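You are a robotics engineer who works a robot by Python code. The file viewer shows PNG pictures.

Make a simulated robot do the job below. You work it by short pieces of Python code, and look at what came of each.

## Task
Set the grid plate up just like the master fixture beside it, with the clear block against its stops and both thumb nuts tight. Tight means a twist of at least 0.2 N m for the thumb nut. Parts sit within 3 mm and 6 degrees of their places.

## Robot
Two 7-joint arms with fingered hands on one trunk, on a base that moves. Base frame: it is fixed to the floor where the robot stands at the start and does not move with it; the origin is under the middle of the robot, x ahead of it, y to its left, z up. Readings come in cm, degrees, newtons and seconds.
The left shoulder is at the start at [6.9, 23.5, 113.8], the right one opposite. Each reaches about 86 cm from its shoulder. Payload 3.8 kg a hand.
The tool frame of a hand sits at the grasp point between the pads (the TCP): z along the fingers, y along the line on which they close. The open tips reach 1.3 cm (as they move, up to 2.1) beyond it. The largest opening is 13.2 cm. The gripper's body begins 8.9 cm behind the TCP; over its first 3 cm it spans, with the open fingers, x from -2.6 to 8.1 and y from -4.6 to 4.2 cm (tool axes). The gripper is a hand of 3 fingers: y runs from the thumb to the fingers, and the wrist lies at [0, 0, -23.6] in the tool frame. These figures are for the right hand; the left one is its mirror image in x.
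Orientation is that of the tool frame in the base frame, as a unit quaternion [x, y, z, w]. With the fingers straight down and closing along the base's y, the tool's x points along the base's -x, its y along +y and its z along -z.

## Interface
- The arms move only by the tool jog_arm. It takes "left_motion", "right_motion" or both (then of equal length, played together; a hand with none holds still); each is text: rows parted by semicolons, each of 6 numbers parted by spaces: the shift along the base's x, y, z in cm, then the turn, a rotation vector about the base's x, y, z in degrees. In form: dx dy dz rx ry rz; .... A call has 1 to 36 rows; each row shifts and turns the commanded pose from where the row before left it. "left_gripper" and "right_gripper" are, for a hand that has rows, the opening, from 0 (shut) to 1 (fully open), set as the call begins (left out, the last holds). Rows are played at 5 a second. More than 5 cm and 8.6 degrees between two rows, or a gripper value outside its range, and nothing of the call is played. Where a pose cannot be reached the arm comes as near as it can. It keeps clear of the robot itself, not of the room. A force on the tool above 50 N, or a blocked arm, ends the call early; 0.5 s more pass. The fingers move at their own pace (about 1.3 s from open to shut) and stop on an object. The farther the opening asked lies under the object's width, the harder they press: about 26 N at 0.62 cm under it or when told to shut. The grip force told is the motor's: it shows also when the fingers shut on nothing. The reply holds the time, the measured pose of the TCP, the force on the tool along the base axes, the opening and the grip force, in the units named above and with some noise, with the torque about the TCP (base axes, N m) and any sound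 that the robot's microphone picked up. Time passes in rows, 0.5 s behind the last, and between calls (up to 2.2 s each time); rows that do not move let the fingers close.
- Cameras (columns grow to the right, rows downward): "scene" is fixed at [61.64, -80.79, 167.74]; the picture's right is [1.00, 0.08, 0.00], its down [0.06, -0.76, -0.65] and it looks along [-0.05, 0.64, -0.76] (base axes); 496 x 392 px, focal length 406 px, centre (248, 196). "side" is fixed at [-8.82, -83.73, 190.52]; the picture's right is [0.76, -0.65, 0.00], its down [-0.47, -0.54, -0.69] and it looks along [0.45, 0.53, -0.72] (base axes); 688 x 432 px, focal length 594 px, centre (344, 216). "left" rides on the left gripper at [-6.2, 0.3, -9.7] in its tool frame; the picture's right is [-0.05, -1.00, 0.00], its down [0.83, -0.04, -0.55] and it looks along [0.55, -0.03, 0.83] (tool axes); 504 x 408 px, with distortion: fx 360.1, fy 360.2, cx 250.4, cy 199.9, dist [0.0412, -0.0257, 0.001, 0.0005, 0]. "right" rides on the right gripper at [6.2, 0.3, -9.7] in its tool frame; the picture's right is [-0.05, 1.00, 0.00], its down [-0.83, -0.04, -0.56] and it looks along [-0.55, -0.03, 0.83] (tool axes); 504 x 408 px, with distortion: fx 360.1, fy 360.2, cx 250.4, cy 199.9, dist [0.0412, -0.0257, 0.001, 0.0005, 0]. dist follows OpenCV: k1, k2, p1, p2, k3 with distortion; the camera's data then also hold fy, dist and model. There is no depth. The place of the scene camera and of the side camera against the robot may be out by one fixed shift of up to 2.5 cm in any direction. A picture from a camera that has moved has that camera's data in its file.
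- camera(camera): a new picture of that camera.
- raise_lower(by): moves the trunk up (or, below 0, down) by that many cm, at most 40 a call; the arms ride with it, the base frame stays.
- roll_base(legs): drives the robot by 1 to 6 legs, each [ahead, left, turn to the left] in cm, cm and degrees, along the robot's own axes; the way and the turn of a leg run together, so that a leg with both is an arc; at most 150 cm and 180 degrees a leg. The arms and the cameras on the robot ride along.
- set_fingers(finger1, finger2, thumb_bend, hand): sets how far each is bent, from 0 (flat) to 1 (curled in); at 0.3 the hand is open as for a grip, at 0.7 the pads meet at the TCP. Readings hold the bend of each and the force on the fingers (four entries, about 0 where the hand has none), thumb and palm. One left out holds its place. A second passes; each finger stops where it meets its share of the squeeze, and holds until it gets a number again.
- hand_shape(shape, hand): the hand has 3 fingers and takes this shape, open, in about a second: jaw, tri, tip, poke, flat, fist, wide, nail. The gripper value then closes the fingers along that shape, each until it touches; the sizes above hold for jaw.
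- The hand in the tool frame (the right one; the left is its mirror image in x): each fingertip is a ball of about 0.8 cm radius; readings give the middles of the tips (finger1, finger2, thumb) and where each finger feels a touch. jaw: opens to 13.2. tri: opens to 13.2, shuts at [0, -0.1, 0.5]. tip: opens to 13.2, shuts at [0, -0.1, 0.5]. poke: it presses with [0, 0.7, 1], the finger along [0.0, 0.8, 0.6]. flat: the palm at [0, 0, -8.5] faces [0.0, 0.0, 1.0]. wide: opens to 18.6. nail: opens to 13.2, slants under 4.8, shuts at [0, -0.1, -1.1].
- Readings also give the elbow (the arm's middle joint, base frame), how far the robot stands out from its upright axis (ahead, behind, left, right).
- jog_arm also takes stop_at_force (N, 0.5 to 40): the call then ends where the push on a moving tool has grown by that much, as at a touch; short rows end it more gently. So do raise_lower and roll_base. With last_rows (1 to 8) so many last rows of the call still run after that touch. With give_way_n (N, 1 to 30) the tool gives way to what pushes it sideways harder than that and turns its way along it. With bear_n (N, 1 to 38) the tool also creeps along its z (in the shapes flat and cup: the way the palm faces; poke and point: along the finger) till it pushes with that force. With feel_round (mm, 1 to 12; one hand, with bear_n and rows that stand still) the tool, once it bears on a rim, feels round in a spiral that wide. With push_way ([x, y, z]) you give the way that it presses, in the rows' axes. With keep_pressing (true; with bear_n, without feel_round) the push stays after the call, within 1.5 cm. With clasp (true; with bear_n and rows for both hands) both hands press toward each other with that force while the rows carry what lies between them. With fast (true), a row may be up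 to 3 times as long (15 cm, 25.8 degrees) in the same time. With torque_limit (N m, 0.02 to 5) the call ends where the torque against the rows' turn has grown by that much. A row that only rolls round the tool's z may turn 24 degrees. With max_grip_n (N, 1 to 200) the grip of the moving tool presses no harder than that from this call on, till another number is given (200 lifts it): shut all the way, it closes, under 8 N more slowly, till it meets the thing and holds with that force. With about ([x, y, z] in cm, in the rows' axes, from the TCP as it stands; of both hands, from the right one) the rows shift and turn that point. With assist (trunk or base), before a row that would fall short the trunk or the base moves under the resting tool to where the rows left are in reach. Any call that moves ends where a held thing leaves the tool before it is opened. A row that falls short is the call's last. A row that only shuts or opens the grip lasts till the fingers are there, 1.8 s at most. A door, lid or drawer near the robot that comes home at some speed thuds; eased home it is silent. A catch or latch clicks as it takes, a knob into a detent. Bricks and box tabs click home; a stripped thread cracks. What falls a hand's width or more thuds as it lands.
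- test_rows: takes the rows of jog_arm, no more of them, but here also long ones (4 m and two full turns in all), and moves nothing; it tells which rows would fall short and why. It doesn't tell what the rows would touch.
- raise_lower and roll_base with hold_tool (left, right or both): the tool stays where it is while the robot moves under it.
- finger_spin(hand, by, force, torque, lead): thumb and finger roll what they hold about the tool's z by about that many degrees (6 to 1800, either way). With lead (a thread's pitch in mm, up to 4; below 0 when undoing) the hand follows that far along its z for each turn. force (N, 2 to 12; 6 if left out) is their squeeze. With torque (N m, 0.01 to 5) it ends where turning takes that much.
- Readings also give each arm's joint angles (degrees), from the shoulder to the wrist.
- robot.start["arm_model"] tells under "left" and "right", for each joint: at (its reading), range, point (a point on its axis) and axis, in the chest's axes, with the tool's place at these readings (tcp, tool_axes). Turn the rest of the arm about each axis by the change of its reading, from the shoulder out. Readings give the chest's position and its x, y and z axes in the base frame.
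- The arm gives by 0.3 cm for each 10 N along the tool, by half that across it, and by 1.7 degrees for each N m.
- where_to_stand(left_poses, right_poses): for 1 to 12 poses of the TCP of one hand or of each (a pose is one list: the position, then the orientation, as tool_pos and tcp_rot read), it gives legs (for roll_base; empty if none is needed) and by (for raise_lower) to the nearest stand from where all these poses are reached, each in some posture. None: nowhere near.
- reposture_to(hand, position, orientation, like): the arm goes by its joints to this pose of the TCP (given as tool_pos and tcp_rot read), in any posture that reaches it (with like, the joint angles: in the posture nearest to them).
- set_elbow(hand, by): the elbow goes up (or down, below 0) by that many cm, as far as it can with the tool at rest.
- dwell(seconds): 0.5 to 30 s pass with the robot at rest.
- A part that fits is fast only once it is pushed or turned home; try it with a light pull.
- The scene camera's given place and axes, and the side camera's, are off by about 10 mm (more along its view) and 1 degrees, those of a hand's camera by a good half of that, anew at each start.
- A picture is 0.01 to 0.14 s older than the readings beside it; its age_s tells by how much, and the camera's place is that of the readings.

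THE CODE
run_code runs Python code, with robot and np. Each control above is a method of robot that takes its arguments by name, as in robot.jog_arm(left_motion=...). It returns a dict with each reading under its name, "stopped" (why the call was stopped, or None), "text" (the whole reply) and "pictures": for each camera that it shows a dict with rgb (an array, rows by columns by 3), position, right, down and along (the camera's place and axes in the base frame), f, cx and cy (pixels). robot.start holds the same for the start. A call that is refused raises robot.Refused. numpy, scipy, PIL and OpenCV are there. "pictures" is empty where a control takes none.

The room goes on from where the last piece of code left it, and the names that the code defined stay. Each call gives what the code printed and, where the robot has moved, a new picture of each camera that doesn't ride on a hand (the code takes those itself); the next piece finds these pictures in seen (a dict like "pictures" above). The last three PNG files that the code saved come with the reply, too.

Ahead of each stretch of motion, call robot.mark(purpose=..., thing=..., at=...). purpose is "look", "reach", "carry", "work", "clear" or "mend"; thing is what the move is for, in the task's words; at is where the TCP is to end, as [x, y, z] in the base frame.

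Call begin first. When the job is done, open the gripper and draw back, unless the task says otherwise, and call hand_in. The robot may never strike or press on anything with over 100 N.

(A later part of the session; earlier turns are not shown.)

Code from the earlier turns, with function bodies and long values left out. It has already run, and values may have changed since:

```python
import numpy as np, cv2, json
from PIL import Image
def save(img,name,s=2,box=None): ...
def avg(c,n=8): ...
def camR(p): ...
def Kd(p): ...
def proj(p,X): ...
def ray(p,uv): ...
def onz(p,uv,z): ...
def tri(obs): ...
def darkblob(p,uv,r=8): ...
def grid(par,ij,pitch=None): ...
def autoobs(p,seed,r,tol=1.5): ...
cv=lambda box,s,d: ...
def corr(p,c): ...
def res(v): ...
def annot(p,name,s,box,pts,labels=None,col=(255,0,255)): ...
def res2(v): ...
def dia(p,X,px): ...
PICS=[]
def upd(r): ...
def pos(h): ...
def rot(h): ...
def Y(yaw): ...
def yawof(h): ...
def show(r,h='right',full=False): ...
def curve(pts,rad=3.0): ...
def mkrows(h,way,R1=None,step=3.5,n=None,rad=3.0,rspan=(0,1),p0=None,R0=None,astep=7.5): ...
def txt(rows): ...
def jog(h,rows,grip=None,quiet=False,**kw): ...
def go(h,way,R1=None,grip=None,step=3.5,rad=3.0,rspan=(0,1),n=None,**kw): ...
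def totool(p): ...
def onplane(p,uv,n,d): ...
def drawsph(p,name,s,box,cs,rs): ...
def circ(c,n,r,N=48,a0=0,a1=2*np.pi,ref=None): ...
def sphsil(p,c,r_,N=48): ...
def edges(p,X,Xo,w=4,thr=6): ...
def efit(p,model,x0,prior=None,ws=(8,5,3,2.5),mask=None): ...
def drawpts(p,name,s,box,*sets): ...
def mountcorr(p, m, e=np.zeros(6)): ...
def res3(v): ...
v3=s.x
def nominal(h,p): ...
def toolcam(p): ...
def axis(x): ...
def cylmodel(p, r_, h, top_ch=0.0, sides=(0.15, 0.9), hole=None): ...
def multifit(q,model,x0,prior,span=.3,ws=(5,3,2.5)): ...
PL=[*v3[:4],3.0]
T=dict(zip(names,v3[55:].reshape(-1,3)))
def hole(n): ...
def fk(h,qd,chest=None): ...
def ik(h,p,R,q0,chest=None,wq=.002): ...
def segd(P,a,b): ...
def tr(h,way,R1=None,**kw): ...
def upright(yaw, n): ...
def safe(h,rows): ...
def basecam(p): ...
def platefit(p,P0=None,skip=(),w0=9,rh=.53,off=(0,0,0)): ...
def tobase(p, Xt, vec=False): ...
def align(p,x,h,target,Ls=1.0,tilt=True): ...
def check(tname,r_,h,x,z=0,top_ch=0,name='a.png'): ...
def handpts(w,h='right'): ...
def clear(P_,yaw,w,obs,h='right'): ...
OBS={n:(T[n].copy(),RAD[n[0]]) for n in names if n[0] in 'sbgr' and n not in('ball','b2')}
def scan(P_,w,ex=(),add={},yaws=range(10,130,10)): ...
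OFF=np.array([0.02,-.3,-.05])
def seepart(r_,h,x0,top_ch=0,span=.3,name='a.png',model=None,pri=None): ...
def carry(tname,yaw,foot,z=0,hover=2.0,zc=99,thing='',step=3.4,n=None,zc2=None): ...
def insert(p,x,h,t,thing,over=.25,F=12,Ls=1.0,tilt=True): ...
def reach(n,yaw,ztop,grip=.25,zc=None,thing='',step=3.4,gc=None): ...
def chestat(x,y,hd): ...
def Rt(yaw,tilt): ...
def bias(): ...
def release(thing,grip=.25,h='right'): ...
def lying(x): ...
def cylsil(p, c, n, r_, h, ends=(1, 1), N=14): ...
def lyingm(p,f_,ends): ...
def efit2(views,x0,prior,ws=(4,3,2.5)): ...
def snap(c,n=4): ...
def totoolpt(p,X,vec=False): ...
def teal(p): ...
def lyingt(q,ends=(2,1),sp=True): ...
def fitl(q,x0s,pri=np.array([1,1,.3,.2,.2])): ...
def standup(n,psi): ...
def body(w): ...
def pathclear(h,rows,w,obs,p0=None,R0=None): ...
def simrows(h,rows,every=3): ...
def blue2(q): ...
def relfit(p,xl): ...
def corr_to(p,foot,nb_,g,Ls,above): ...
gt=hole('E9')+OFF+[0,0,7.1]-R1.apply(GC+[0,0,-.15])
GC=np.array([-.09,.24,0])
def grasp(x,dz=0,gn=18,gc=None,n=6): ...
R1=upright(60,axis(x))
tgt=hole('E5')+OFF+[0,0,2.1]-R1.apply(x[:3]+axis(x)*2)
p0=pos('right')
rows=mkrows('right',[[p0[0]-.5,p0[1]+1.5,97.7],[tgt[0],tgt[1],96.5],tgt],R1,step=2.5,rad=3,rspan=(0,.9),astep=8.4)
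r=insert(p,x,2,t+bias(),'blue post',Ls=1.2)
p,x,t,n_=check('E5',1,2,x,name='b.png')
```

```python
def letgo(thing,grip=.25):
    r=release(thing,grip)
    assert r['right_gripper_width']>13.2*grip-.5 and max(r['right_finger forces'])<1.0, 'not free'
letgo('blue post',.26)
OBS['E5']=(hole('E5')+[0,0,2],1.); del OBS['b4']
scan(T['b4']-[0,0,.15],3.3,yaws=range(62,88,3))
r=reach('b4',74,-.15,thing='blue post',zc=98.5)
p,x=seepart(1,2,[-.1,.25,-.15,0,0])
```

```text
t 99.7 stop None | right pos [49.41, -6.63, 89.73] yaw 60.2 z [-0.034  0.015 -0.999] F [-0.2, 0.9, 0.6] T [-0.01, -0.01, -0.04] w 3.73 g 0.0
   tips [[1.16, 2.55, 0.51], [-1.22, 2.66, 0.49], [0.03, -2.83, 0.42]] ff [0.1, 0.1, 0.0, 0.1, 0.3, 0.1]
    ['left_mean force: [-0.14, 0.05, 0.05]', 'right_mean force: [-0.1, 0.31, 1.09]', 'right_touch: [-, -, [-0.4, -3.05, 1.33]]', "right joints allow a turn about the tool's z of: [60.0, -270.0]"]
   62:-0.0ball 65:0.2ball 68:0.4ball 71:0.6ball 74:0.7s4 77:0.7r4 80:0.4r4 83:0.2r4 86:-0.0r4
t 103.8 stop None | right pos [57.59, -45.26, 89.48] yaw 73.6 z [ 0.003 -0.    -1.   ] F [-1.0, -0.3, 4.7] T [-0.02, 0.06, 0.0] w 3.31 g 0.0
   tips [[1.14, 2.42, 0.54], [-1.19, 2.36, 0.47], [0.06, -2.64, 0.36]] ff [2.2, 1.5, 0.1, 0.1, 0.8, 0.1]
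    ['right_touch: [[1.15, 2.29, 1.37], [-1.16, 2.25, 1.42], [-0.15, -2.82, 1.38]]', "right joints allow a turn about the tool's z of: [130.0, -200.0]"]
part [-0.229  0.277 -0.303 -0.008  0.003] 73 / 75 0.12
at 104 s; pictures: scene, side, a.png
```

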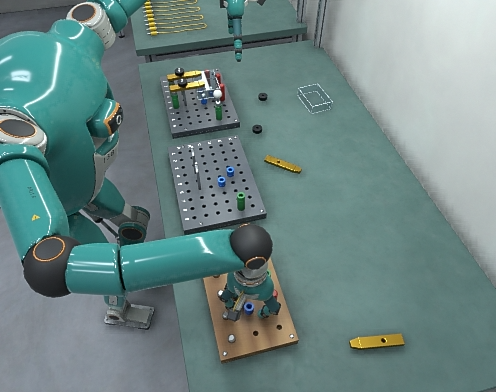

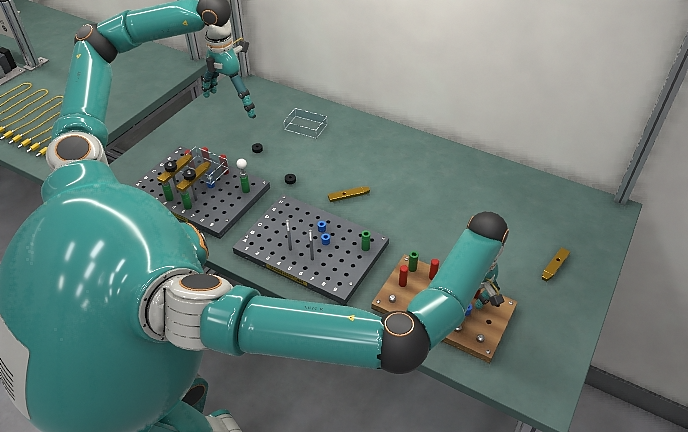

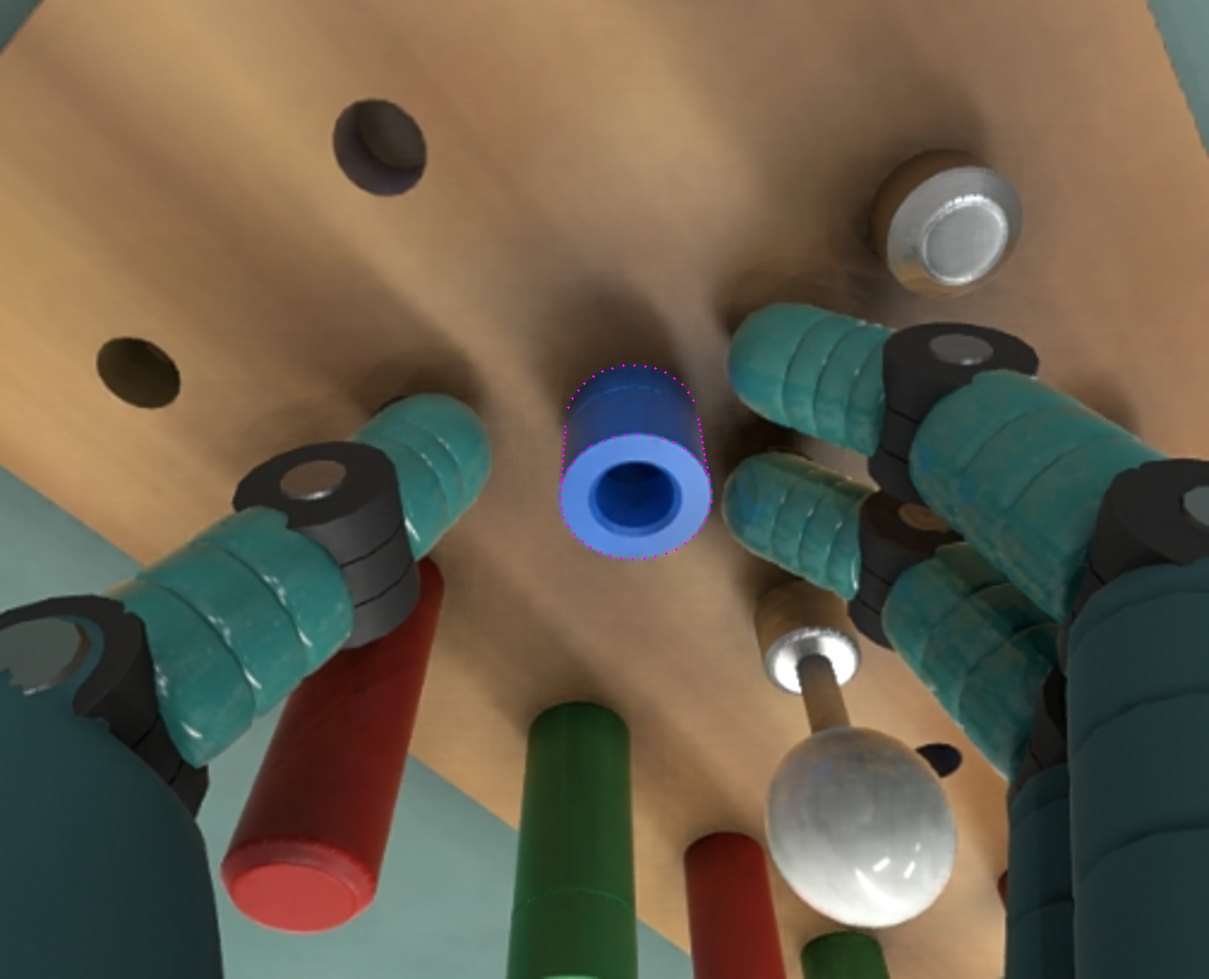

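```python
scan(hole('D4')+[0,0,1.85],3.5,yaws=range(15,80,5))
r=grasp(x,dz=.3)
assert r['right_grip_force']>5 and r['right_gripper_width']>.7
r=carry('D4',28,[-.09,.2,1.85],thing='blue post',zc=99); print(r['right_joint angles'])
p,x,t,n_=check('D4',1,2,[-.1,.24,-.15,0,0])
```

```text
15:0.7D6 20:0.7D6 25:0.7D6 30:0.6E5 35:0.3E5 40:0.0E5 45:-0.2E5 50:-0.5E5 55:-0.6E5 60:-0.7E5 65:-0.8E5 70:-0.8E5 75:-0.7E5
t 105.4 stop None | right pos [57.67, -45.13, 89.51] yaw 73.6 z [ 0.003 -0.    -1.   ] F [1.3, 0.2, 0.0] T [0.0, -0.02, 0.01] w 1.16 g 12.5
   tips [[1.19, 1.31, 0.54], [-1.18, 1.36, 0.51], [-0.11, -1.19, 0.35]] ff [4.6, 4.6, 0.1, 0.1, 9.1, 0.1]
    ['left_mean force: [0.06, 0.03, 0.25]', 'right_mean force: [0.31, -0.16, 0.12]', 'right_touch: [[0.75, 0.86, 0.55], [-0.75, 1.12, 0.45], [0.08, -0.63, 0.46]]', "right joints allow a turn about the tool's z of: [130.0, -200.0]"]
t 109.9 stop None | right pos [45.35, -4.9, 91.91] yaw 28.2 z [ 0.002  0.007 -1.   ] F [0.2, 0.6, -0.8] T [-0.01, 0.03, 0.03] w 1.15 g 13.9
   tips [[1.17, 1.24, 0.39], [-1.18, 1.36, 0.51], [-0.11, -1.19, 0.35]] ff [5.9, 5.6, 0.1, 0.0, 10.4, 0.0]
    ['right_touch: [[0.8, 0.79, 0.46], [-0.66, 0.95, 0.48], [-0.05, -0.53, 0.39]]', "right joints allow a turn about the tool's z of: [20.0, -320.0]"]
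[105.3, 43.3, -70.9, 106.6, -87.6, 91.2, 148.0]
part [-0.129  0.327 -0.251  0.02  -0.022] 55 / 61 0.15 | plate [ 0.059 -0.202  0.151 -0.005  0.003 -0.003  0.543] 11 0.12
foot-target [-0.188  0.156  2.171] axis [-0.003 -0.018  0.   ]
at 110 s; pictures: scene, side, a.png
```

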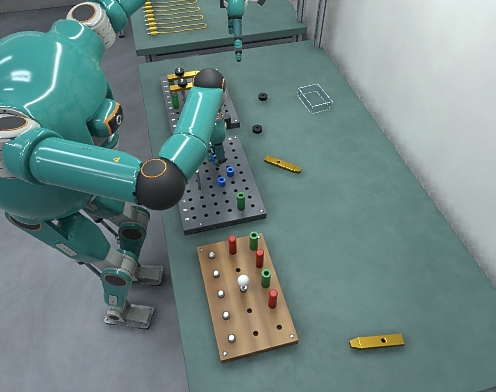

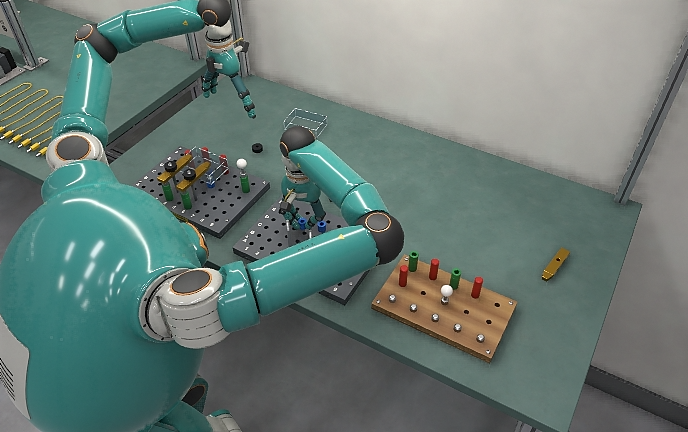

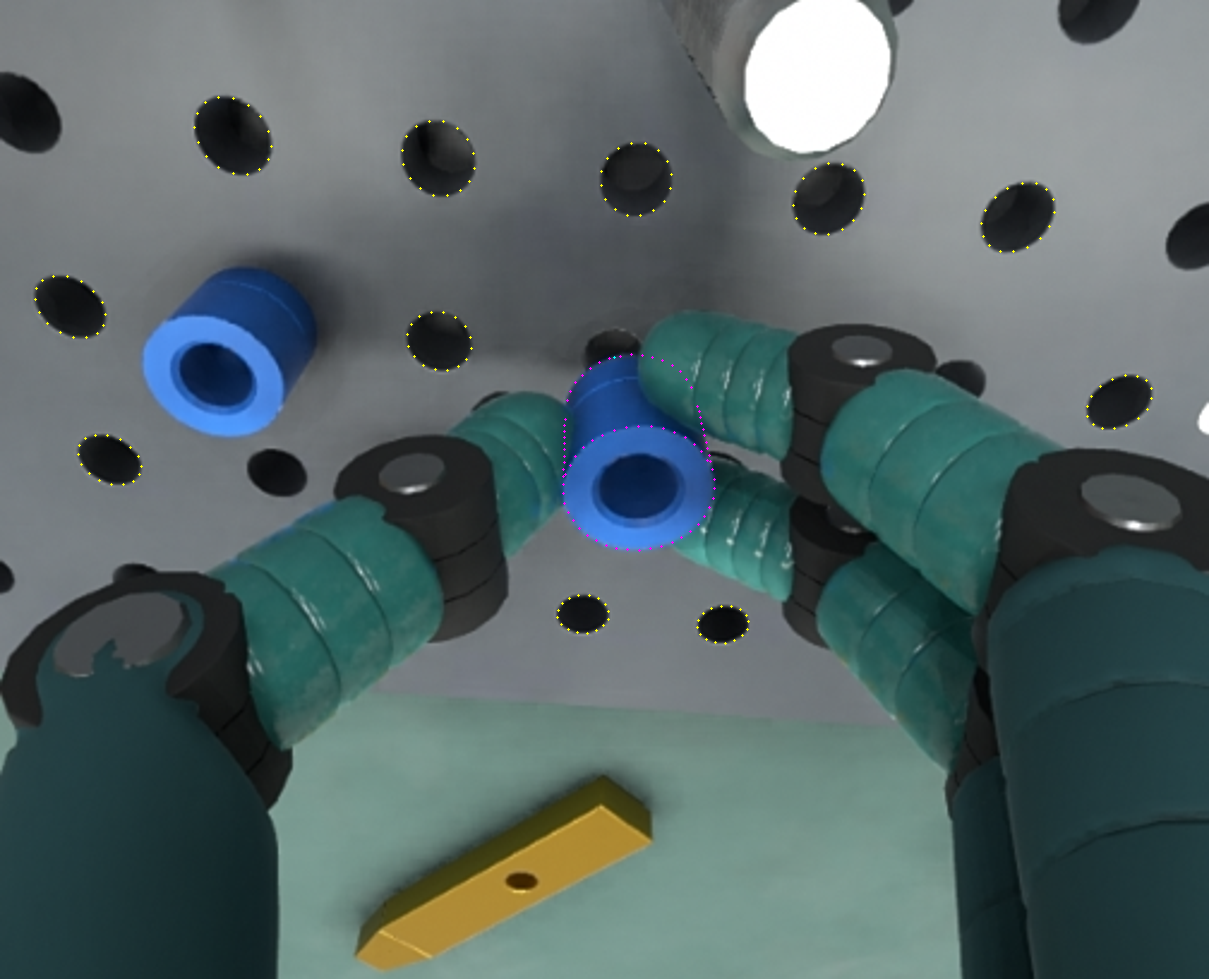

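```python
r=insert(p,x,2,t+bias(),'blue post',Ls=1.2,over=.2)
p,x,t,n_=check('D4',1,2,x)
e=tobase(p,x[:3]+axis(x)*2)-t
assert np.linalg.norm(e[:2])<.2 and e[2]<.12
letgo('blue post',.24)
save(snap('right'),'b.png',2)
OBS['D4']=(hole('D4')+[0,0,2],1.)
for n,ex in [('g3',[]),('g1',[]),('r4',[]),('r2',['r4']),('r1',[]),('g3',['r4']),('g3',['r4','r2']),('g1',['r2'])]:
    print(n,ex); scan(T[n]-[0,0,.45],3.3,ex+[n],yaws=range(20,130,8))
```

```text
corr [ 0.223 -0.173 -2.178] [ 1.34 -0.31  0.  ]
t 112.2 stop None | right pos [45.68, -5.1, 89.63] yaw 28.2 z [ 0.004  0.026 -1.   ] F [-1.3, -0.2, 2.6] T [0.0, 0.08, -0.01] w 1.09 g 18.0
   tips [[1.13, 1.21, 0.51], [-1.2, 1.39, 0.46], [-0.11, -1.19, 0.35]] ff [8.8, 7.8, 0.0, 0.0, 13.7, 0.0]
    ['right_touch: [[0.88, 0.84, 0.5], [-0.78, 1.01, 0.52], [0.04, -0.66, 0.4]]', "right joints allow a turn about the tool's z of: [20.0, -310.0]"]
part [-0.121  0.351 -0.261  0.009 -0.022] 56 / 62 0.21 | plate [ 0.013 -0.074  0.027 -0.005  0.004 -0.001  0.545] 6 0.15
foot-target [ 0.123  0.032 -0.058] axis [0.011 0.009 0.   ]
t 113.7 stop None | right pos [45.62, -4.97, 89.59] yaw 28.2 z [ 0.006  0.026 -1.   ] F [0.0, 1.0, 1.5] T [-0.04, -0.04, 0.0] w 3.71 g 17.9
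   tips [[1.3, 2.35, 0.47], [-1.21, 2.41, 0.49], [-0.01, -2.85, 0.37]] ff [0.0, 0.0, 0.0, 0.0, 2.0, 0.1]
    ['left_mean force: [-0.02, -0.21, 0.02]', 'right_mean force: [-1.33, 0.49, 2.04]', 'right_touch: [-, -, [0.48, -3.08, 1.35]]', "right joints allow a turn about the tool's z of: [20.0, -310.0]"]
Traceback (most recent call last):
  File "code60", line 6, in <module>
    letgo('blue post',.24)
    ~~~~~^^^^^^^^^^^^^^^^^
  File "code58", line 4, in letgo
    assert r['right_gripper_width']>13.2*grip-.5 and max(r['right_finger forces'])<1.0, 'not free'
           ^^^^^^^^^^^^^^^^^^^^^^^^^^^^^^^^^^^^^^^^^^^^^^^^^^^^^^^^^^^^^^^^^^^^^^^^^^^
AssertionError: not free
at 114 s; pictures: scene, side, a.png
```

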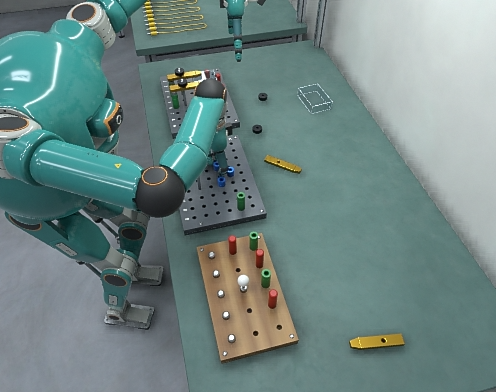

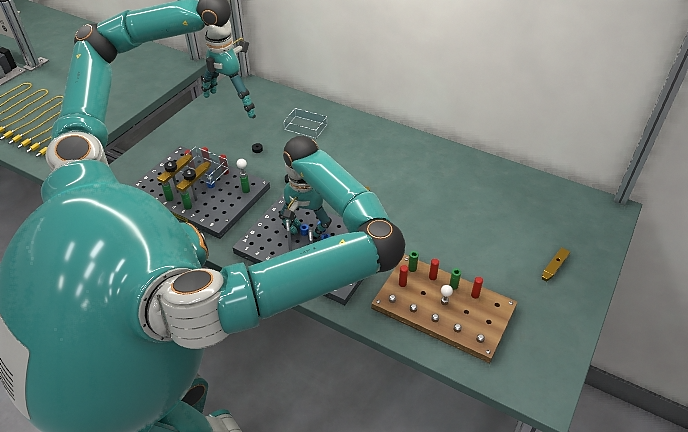

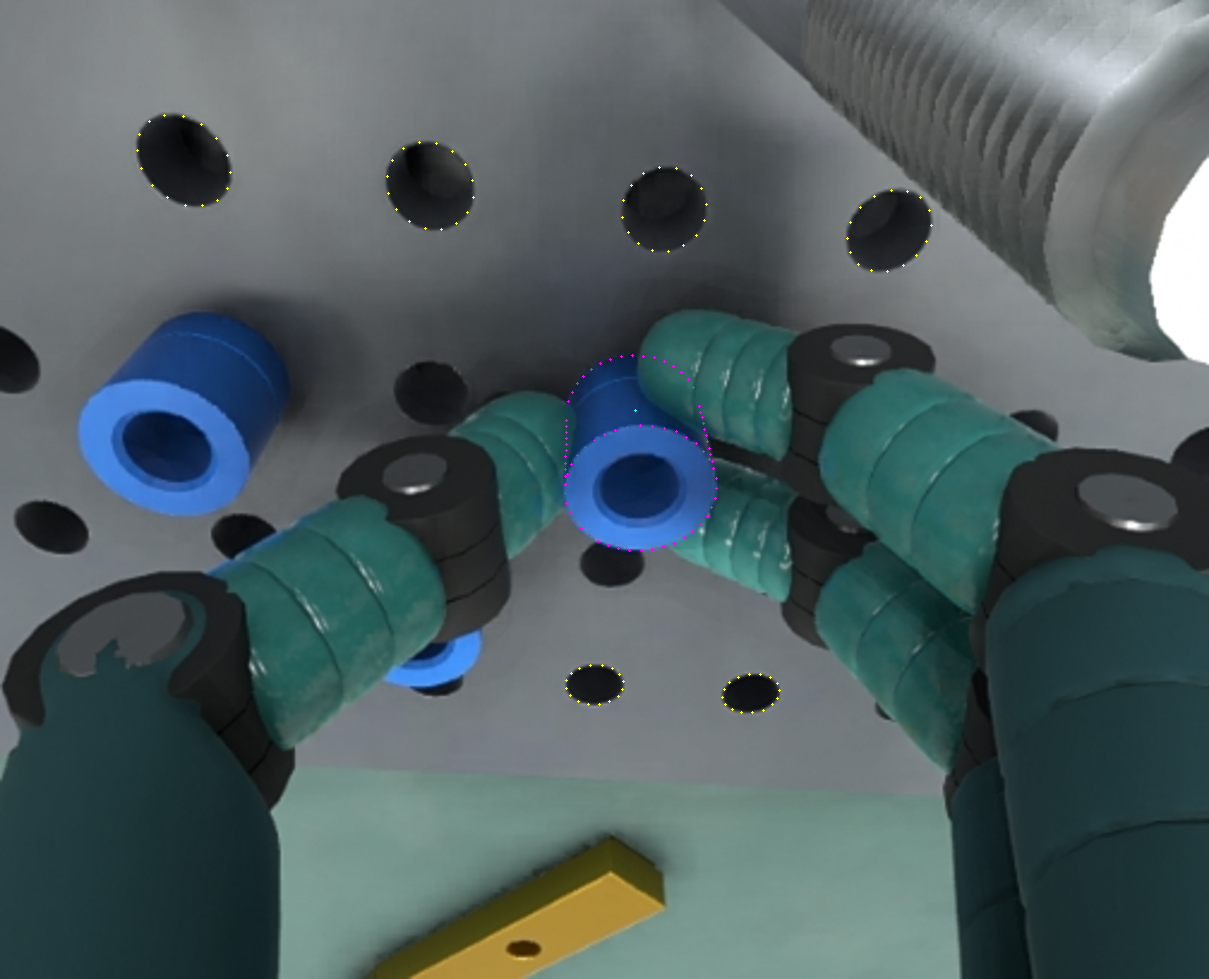

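```python
save(snap('right'),'b.png',2)
OBS['D4']=(hole('D4')+[0,0,2],1.)
for n,ex in [('g1',[]),('g3',['g1'])]:
    print(n,ex); scan(T[n]-[0,0,.3],3.1,ex+[n],yaws=range(48,76,3))
for n in ('A6','A4'):
    print(n); scan(hole(n)+[0,0,4.7],3.6,yaws=range(15,60,5))
```

```text
g1 []
   48:0.6r2 51:0.8r2 54:0.9r2 57:0.8r1 60:0.7r1 63:0.5r1 66:0.3r1 69:0.2r1 72:0.0r1 75:-0.1r1
g3 ['g1']
   48:-0.2r2 51:-0.1r2 54:0.1r2 57:0.2r2 60:0.3ball 63:0.2ball 66:0.0ball 69:-0.1ball 72:-0.2ball 75:-0.3ball
A6
   15:0.4B4 20:0.7B4 25:1.0B4 30:1.4B4 35:1.8B4 40:2.2B4 45:2.0B6 50:1.8B6 55:1.6B6
A4
   15:1.7B4 20:1.5B6 25:1.1B6 30:0.7B6 35:0.4B6 40:0.1B6 45:-0.1B6 50:-0.0B6 55:0.1B6
at 114 s; pictures: b.png
```

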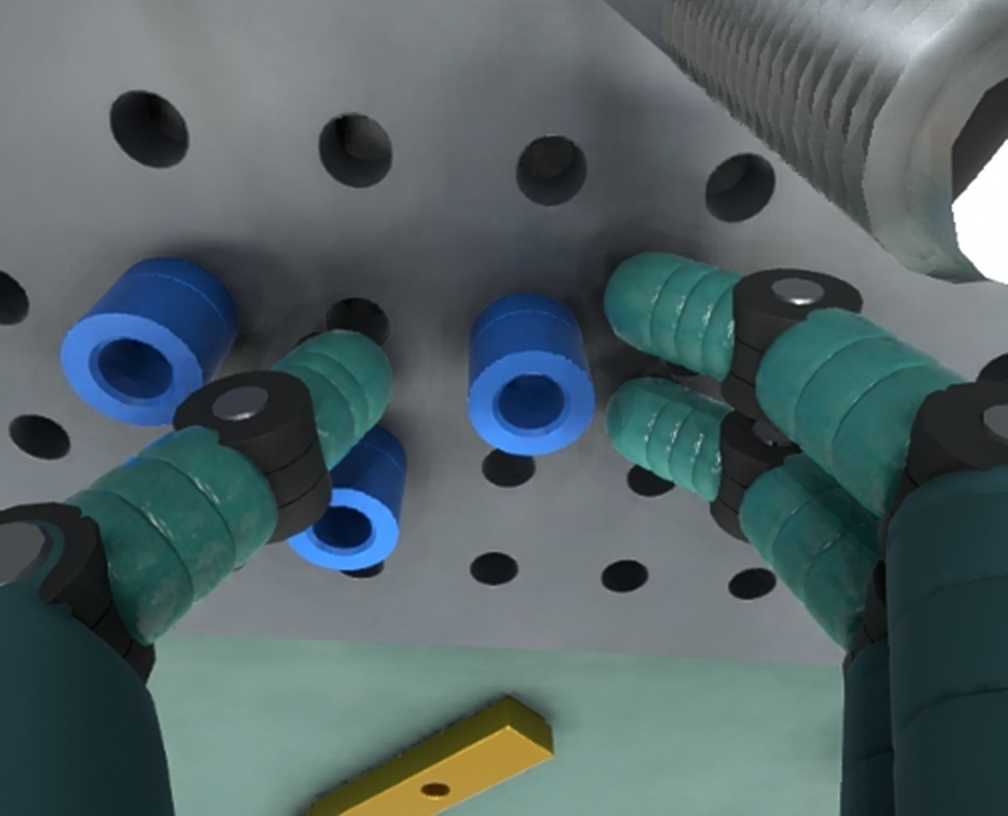

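```python
def letgo(thing,grip=.25):
    r=release(thing,grip)
    assert r['right_gripper_width']>13.2*grip-.5 and max(r['right_finger forces'])<3.0, 'not free'
def reach(n,yaw,ztop,grip=.25,zc=None,thing='',step=3.4,gc=None,via=[],zc2=97.5,rad=3):
    R1=Y(yaw); gc=GC if gc is None else gc; tgt=T[n]+OFF-R1.apply(gc+[0,0,ztop]); p0=pos('right')
    zc=zc or 98.5
    robot.mark(purpose='reach',thing=thing,at=tgt.round(2).tolist())
    rows=mkrows('right',[[p0[0],p0[1],max(zc,p0[2]+3)],*via,[tgt[0],tgt[1],zc2],tgt],R1,step=step,rad=rad,rspan=(.2,.8))
    safe('right',rows); c=pathclear('right',rows,13.2*(grip or .25),{k:v for k,v in OBS.items() if k!=n}); print(c)
    return jog('right',rows,grip=grip)
def carry(tname,yaw,foot,z=0,hover=2.0,zc=99,thing='',step=3.4,n=None,zc2=None,via=[],rad=3,rspan=(.2,.75)):
    R1=Y(yaw) if n is None else upright(yaw,n); tgt=hole(tname)+OFF+[0,0,z+hover+.05]-R1.apply(foot); p0=pos('right')
    robot.mark(purpose='carry',thing=thing,at=(tgt-[0,0,hover]).round(2).tolist())
    rows=np.vstack([[[0,0,.5,0,0,0]],mkrows('right',[[p0[0],p0[1],zc],*via,[tgt[0],tgt[1],zc2 or zc],tgt],R1,p0=p0+[0,0,.5],step=step,rad=rad,rspan=rspan)])
    print(pathclear('right',rows,1.2,OBS))
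    return jog('right',safe('right',rows))
r=reach('g1',54,-.35,grip=None,thing='green post',zc=100.5,via=[[51,-12,100]]); del OBS['g1']
p,x=seepart(1,5,[-.1,.25,-.35,0,0])
assert abs(x[0]+.1)<.35 and abs(x[1]-.24)<.35
r=grasp(x)
assert r['right_grip_force']>5 and r['right_gripper_width']>.7
r=carry('A6',42,[-.09,.22,x[2]+5],thing='green post',zc=101,via=[[*(hole('A8')+OFF)[:2],101]],zc2=100.5,rad=[3,3,1.5]); print(r['right_joint angles'])
p,x,t,n_=check('A6',1,5,[-.1,.24,x[2],0,0],name='b.png')
```

```text
0.4D4 1.9D4 3.6B4 3.8B4 4.9B4 5.6B6 5.9B6 5.3E9 4.9E9 4.4E9 5.1E9 4.2r1 1.8r1 0.9r1 0.7r2
t 117.1 stop None | right pos [57.42, -29.37, 92.3] yaw 54.0 z [-0.002  0.004 -1.   ] F [-0.3, 0.3, 0.0] T [0.03, -0.04, -0.01] w 3.32 g 0.1
   tips [[1.23, 2.45, 0.55], [-1.21, 2.41, 0.49], [0.05, -2.45, 0.35]] ff [0.1, 0.0, 0.0, 0.0, 0.1, 0.0]
    ["right joints allow a turn about the tool's z of: [90.0, -250.0]"]
part [-0.135  0.236 -0.519  0.006 -0.008] 102 / 106 0.1
t 119.3 stop None | right pos [57.46, -29.27, 92.17] yaw 54.0 z [-0.002  0.004 -1.   ] F [0.4, -0.6, -0.5] T [0.02, 0.04, 0.0] w 1.19 g 12.5
   tips [[1.14, 1.05, 0.52], [-1.24, 1.28, 0.42], [-0.05, -1.5, 0.22]] ff [5.6, 7.0, 0.1, 0.0, 11.3, 0.0]
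    ['left_mean force: [0.08, -0.13, -0.14]', 'right_mean force: [-0.01, 0.26, 0.36]', 'right_touch: [[0.65, 0.73, 0.46], [-0.75, 0.8, 0.51], [-0.15, -0.72, 0.41]]', "right joints allow a turn about the tool's z of: [90.0, -250.0]"]
1.0r1 1.4r1 2.5r1 5.0r1 6.7r1 7.0r1 7.6r1 8.9E9 7.1B6 5.4B6 3.6B6 2.6B6 1.7B6 1.7B6 1.7B6
t 122.8 stop None | right pos [39.04, -13.84, 94.37] yaw 41.9 z [-0.002 -0.005 -1.   ] F [-0.5, -0.9, 0.3] T [-0.02, 0.01, 0.03] w 1.17 g 12.3
   tips [[1.14, 1.05, 0.52], [-1.24, 1.28, 0.42], [-0.04, -1.44, 0.23]] ff [6.0, 7.0, 0.0, 0.0, 11.3, 0.1]
    ['right_touch: [[0.72, 0.66, 0.49], [-0.77, 0.81, 0.49], [-0.03, -0.72, 0.37]]', "right joints allow a turn about the tool's z of: [30.0, -310.0]"]
[103.8, 61.3, -66.7, 128.1, -81.4, 91.8, 138.5]
part [-0.142  0.139 -0.615  0.01  -0.029] 80 / 92 0.13 | plate [-0.017 -0.189 -0.068 -0.004  0.001 -0.002  0.535] 21 0.13
foot-target [ 0.038 -0.405  2.143] axis [ 0.016 -0.028  0.001]
at 123 s; pictures: scene, side, a.png, b.png
```

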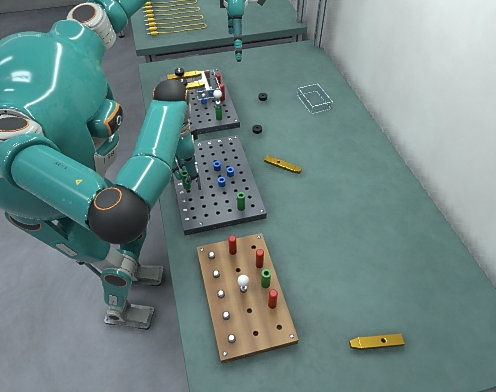

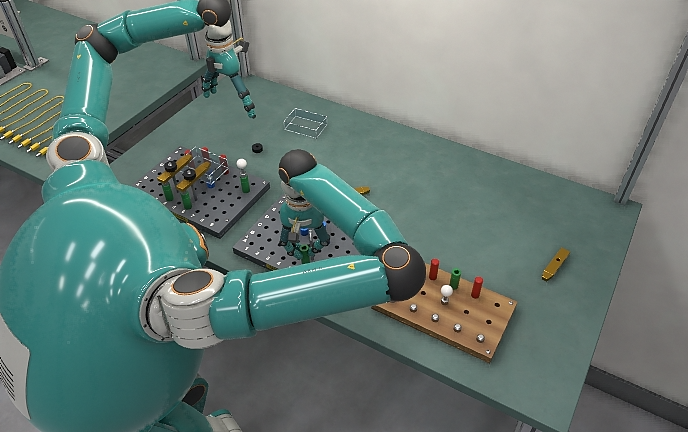

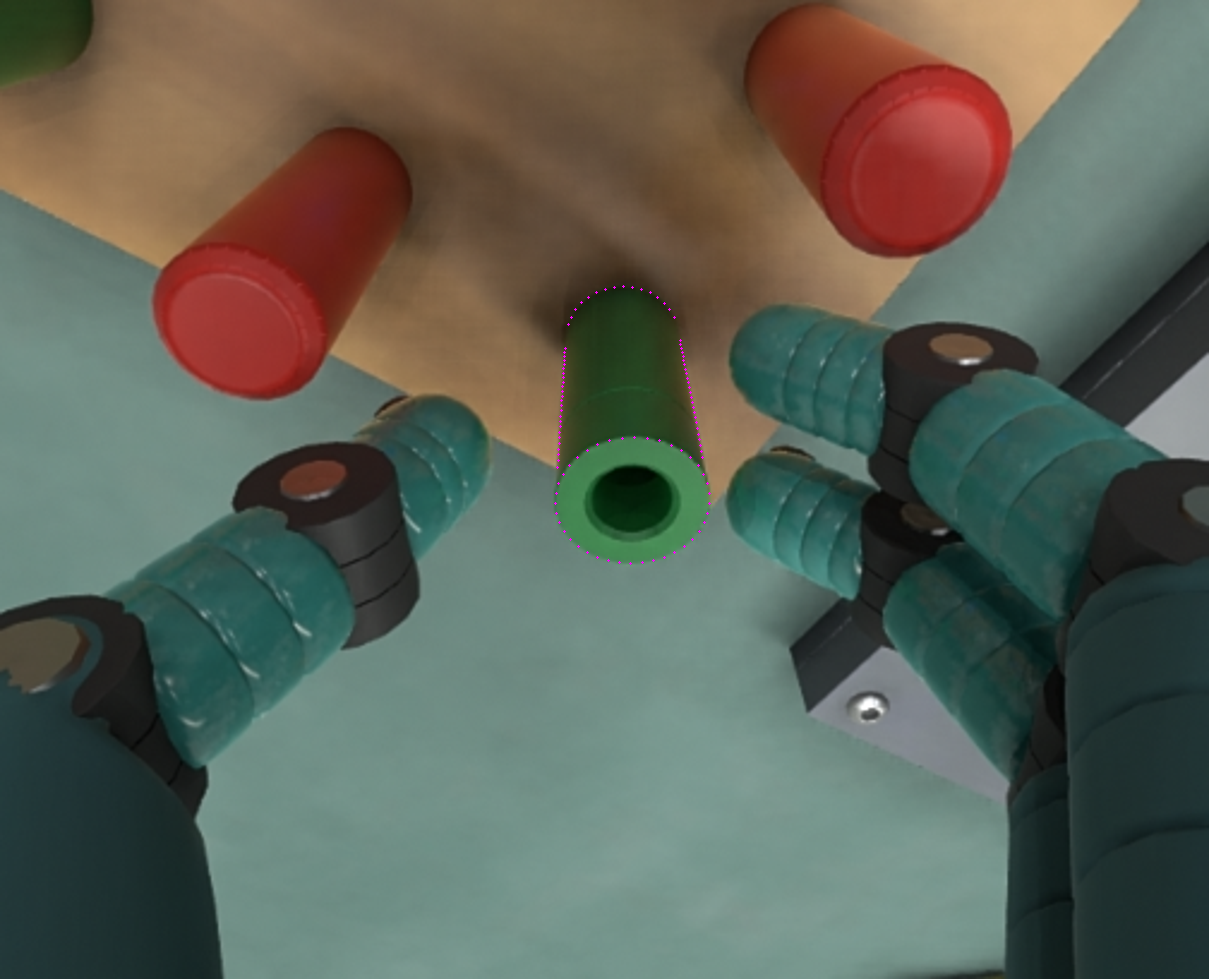

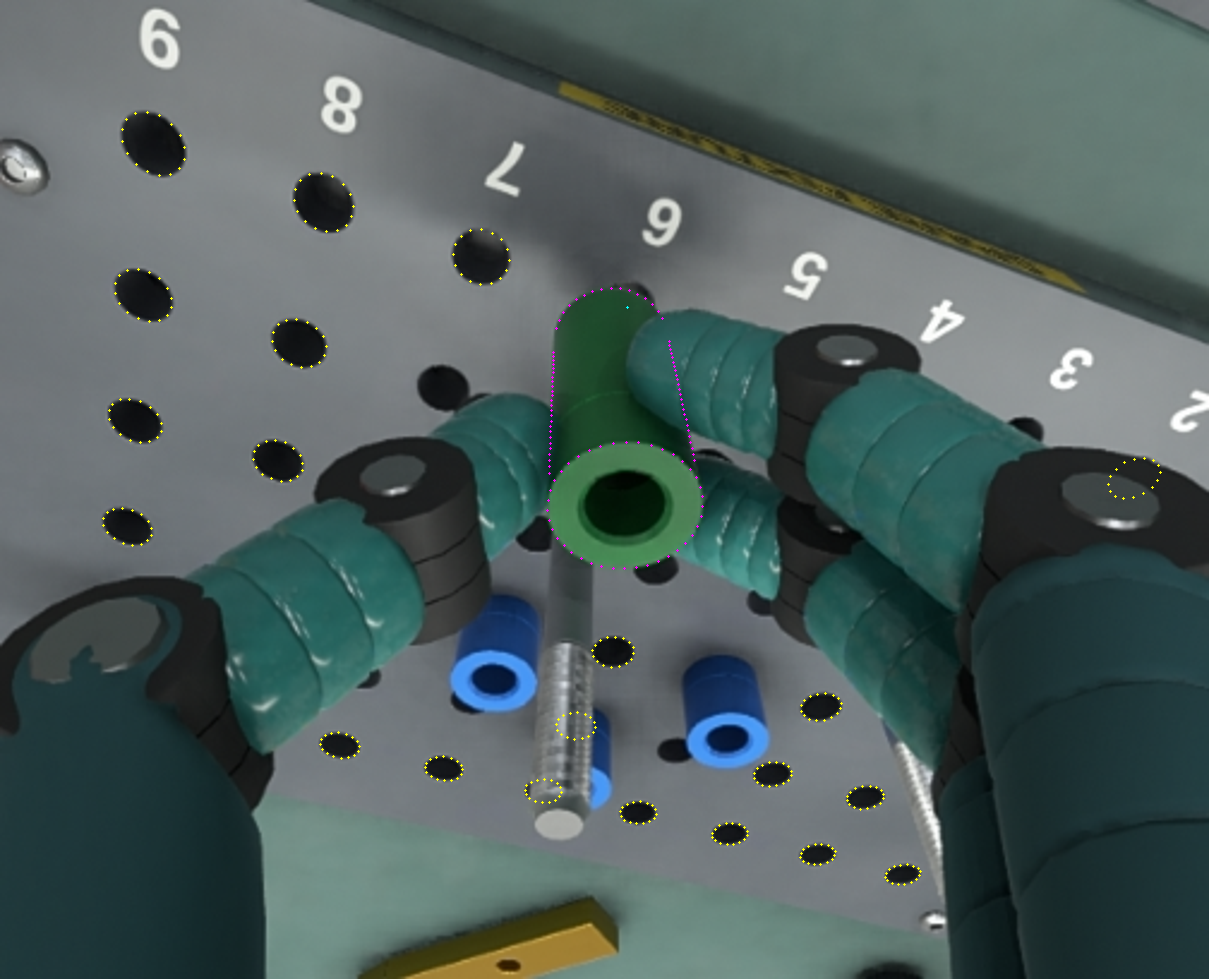

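```python
def rectify(p,O,U,V,w,h,name):
    uu,vv=np.meshgrid(np.linspace(0,1,w),np.linspace(0,1,h)); X=O+uu[...,None]*U+vv[...,None]*V
    u=proj(p,X.reshape(-1,3)).reshape(h,w,2).astype(np.float32); im=cv2.remap(p['rgb'],u[...,0],u[...,1],cv2.INTER_CUBIC)
    if name: Image.fromarray(im).save(name)
    return im
av=np.array([np.cos(PL[3]),np.sin(PL[3]),0]); bv=np.array([np.sin(PL[3]),-np.cos(PL[3]),0])
f_,n_,J=platefit(p); O=f_([hole('A2')-av*3.3])[0]
ims=[rectify(p,O,bv*15,np.array([0,0,-2.]),1200,160,None)]
for pp in PICS:
    if pp['cam']=='right' and pp['t']==13.0: pass
sd=corr(avg('side'),v3[13:19]); ims.append(rectify(sd,hole('A2')-av*3.3,bv*15,np.array([0,0,-2.]),1200,160,None))
Image.fromarray(np.vstack(ims)).save('c.png')
r=insert(p,x,5,t+bias()*.5,'green post',Ls=1.2,over=.25)
p,x,t,n_=check('A6',1,5,x)
e=tobase(p,x[:3]+axis(x)*5)-t
assert np.linalg.norm(e[:2])<.2 and e[2]<.12
letgo('green post',.24); OBS['A6']=(hole('A6')+[0,0,5],1.)
scan(hole('A4')+[0,0,4.5],3.5,yaws=range(15,90,5))
```

```text
corr [ 0.043  0.282 -2.146] [1.82 0.81 0.  ]
t 125.3 stop None | right pos [39.03, -13.48, 92.22] yaw 42.0 z [-0.009  0.029 -1.   ] F [-1.2, -0.7, 5.7] T [0.01, 0.0, 0.0] w 1.18 g 18.2
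   tips [[1.21, 1.01, 0.46], [-1.22, 1.21, 0.49], [-0.04, -1.44, 0.23]] ff [7.4, 9.1, 0.0, 0.1, 14.6, 0.1]
    ['right_touch: [[0.6, 0.67, 0.51], [-0.77, 0.75, 0.47], [-0.09, -0.85, 0.32]]', "right joints allow a turn about the tool's z of: [30.0, -310.0]"]
part [-0.154  0.139 -0.668  0.018 -0.032] 82 / 92 0.12 | plate [ 0.019 -0.207 -0.018 -0.003  0.003 -0.002  0.533] 16 0.12
foot-target [ 0.075  0.091 -0.062] axis [ 0.    -0.002  0.   ]
t 126.8 stop None | right pos [39.03, -13.49, 92.21] yaw 42.0 z [-0.011  0.03  -0.999] F [0.3, -0.1, 0.0] T [0.0, 0.0, -0.01] w 3.22 g 0.1
   tips [[1.28, 2.31, 0.51], [-1.15, 2.39, 0.53], [0.0, -2.52, 0.48]] ff [0.0, 0.0, 0.0, 0.0, 0.0, 0.1]
    ['left_mean force: [-0.02, 0.04, 0.23]', 'right_mean force: [-0.07, -0.28, 0.57]', "right joints allow a turn about the tool's z of: [30.0, -310.0]"]
   15:0.5A6 20:0.5A6 25:0.5A6 30:0.6A6 35:0.4B6 40:0.1B6 45:-0.0B6 50:-0.0B6 55:0.2B6 60:0.4B6 65:0.8B6 70:0.9B4 75:0.6B4 80:0.4B4 85:0.1B4
at 127 s; pictures: scene, side, c.png, a.png
```

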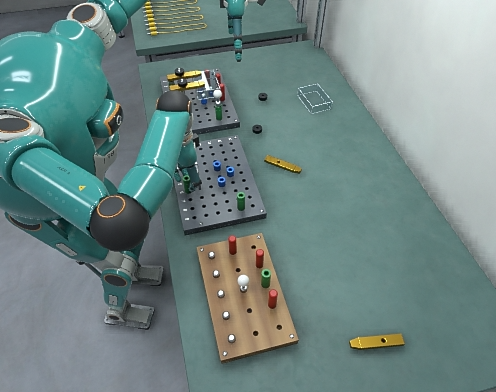

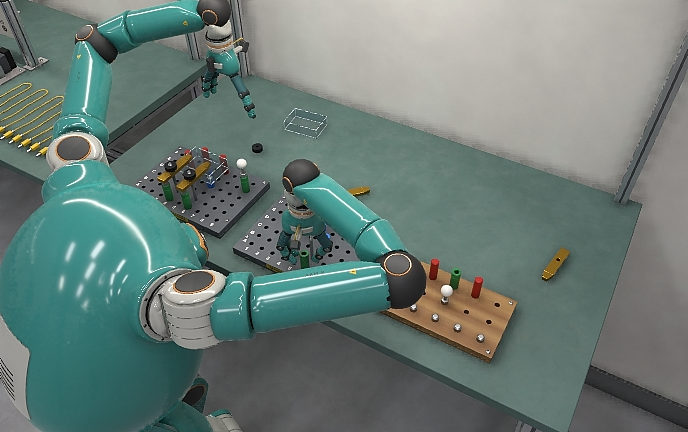

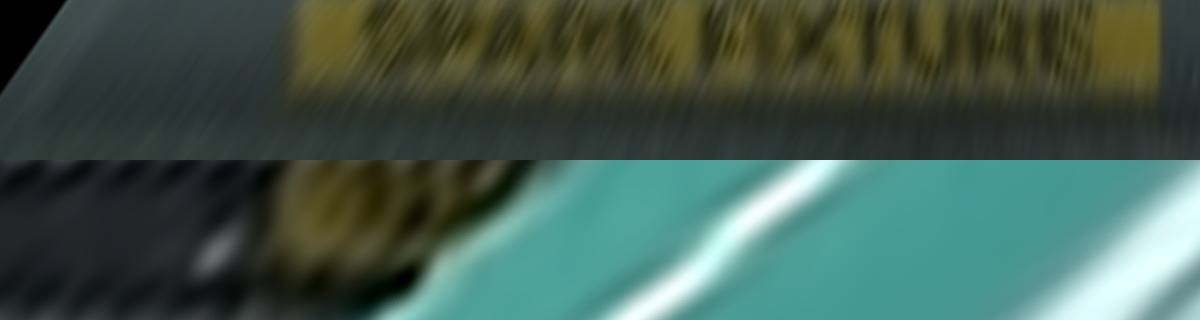

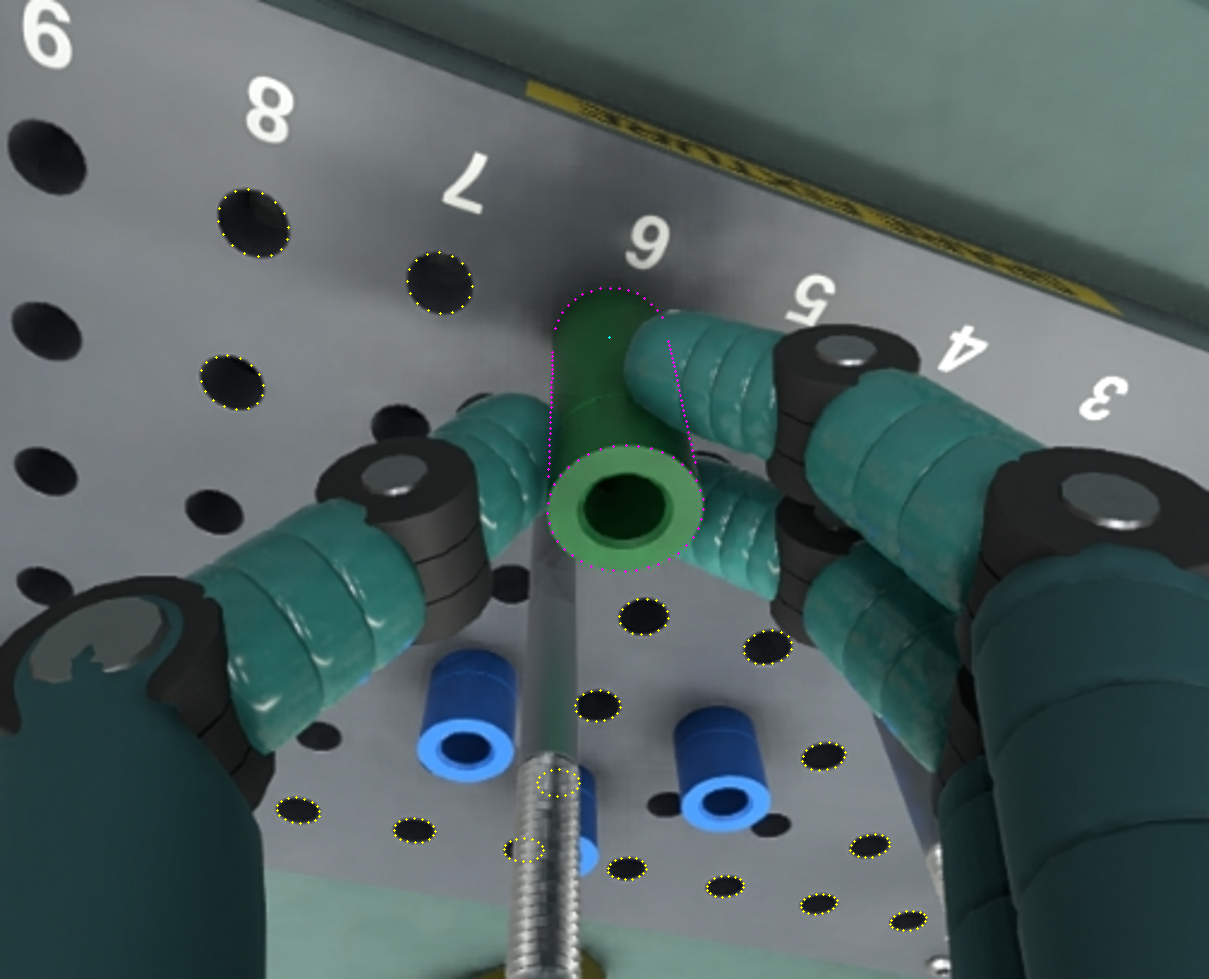

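```python
def minclear(c): return min(float(__import__('re').match(r'-?\d+\.\d',a).group()) for a in c.split())
def reach(n,yaw,ztop,grip=.25,zc=None,thing='',step=3.4,gc=None,via=[],zc2=97.5,rad=3,rspan=(.2,.8),cmin=.1,w=None):
    R1=Y(yaw); gc=GC if gc is None else gc; tgt=T[n]+OFF-R1.apply(gc+[0,0,ztop]); p0=pos('right')
    zc=zc or 98.5
    robot.mark(purpose='reach',thing=thing,at=tgt.round(2).tolist())
    rows=mkrows('right',[[p0[0],p0[1],max(zc,p0[2]+3)],*via,[tgt[0],tgt[1],zc2],tgt],R1,step=step,rad=rad,rspan=rspan)
    safe('right',rows); c=pathclear('right',rows,w or 13.2*(grip or .245),{k:v for k,v in OBS.items() if k!=n}); print(c); assert minclear(c)>=cmin
    return jog('right',rows,grip=grip)
r=reach('g3',60,-.2,grip=None,thing='green post',zc=101,rad=[2,3],zc2=98.5); del OBS['g3']
p,x=seepart(1,5,[-.1,.25,-.35,0,0])
```

```text
0.5A6 1.7A6 2.3B6 2.8B6 3.0B6 4.9B6 7.3B6 6.2r1 5.2r1 5.0r1 4.7r1 4.8r2 4.1r2 2.0ball 0.5ball 0.1ball
t 130.5 stop None | right pos [60.77, -38.81, 92.48] yaw 59.7 z [-0.001 -0.003 -1.   ] F [0.3, -0.2, 0.0] T [-0.01, 0.01, 0.06] w 3.27 g 0.1
   tips [[1.19, 2.41, 0.52], [-1.15, 2.39, 0.53], [0.0, -2.52, 0.48]] ff [0.0, 0.0, 0.1, 0.0, 0.1, 0.0]
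    ["right joints allow a turn about the tool's z of: [110.0, -220.0]"]
part [-0.099  0.314 -0.307  0.001 -0.002] 91 / 103 0.17
at 130 s; pictures: scene, side, a.png
```

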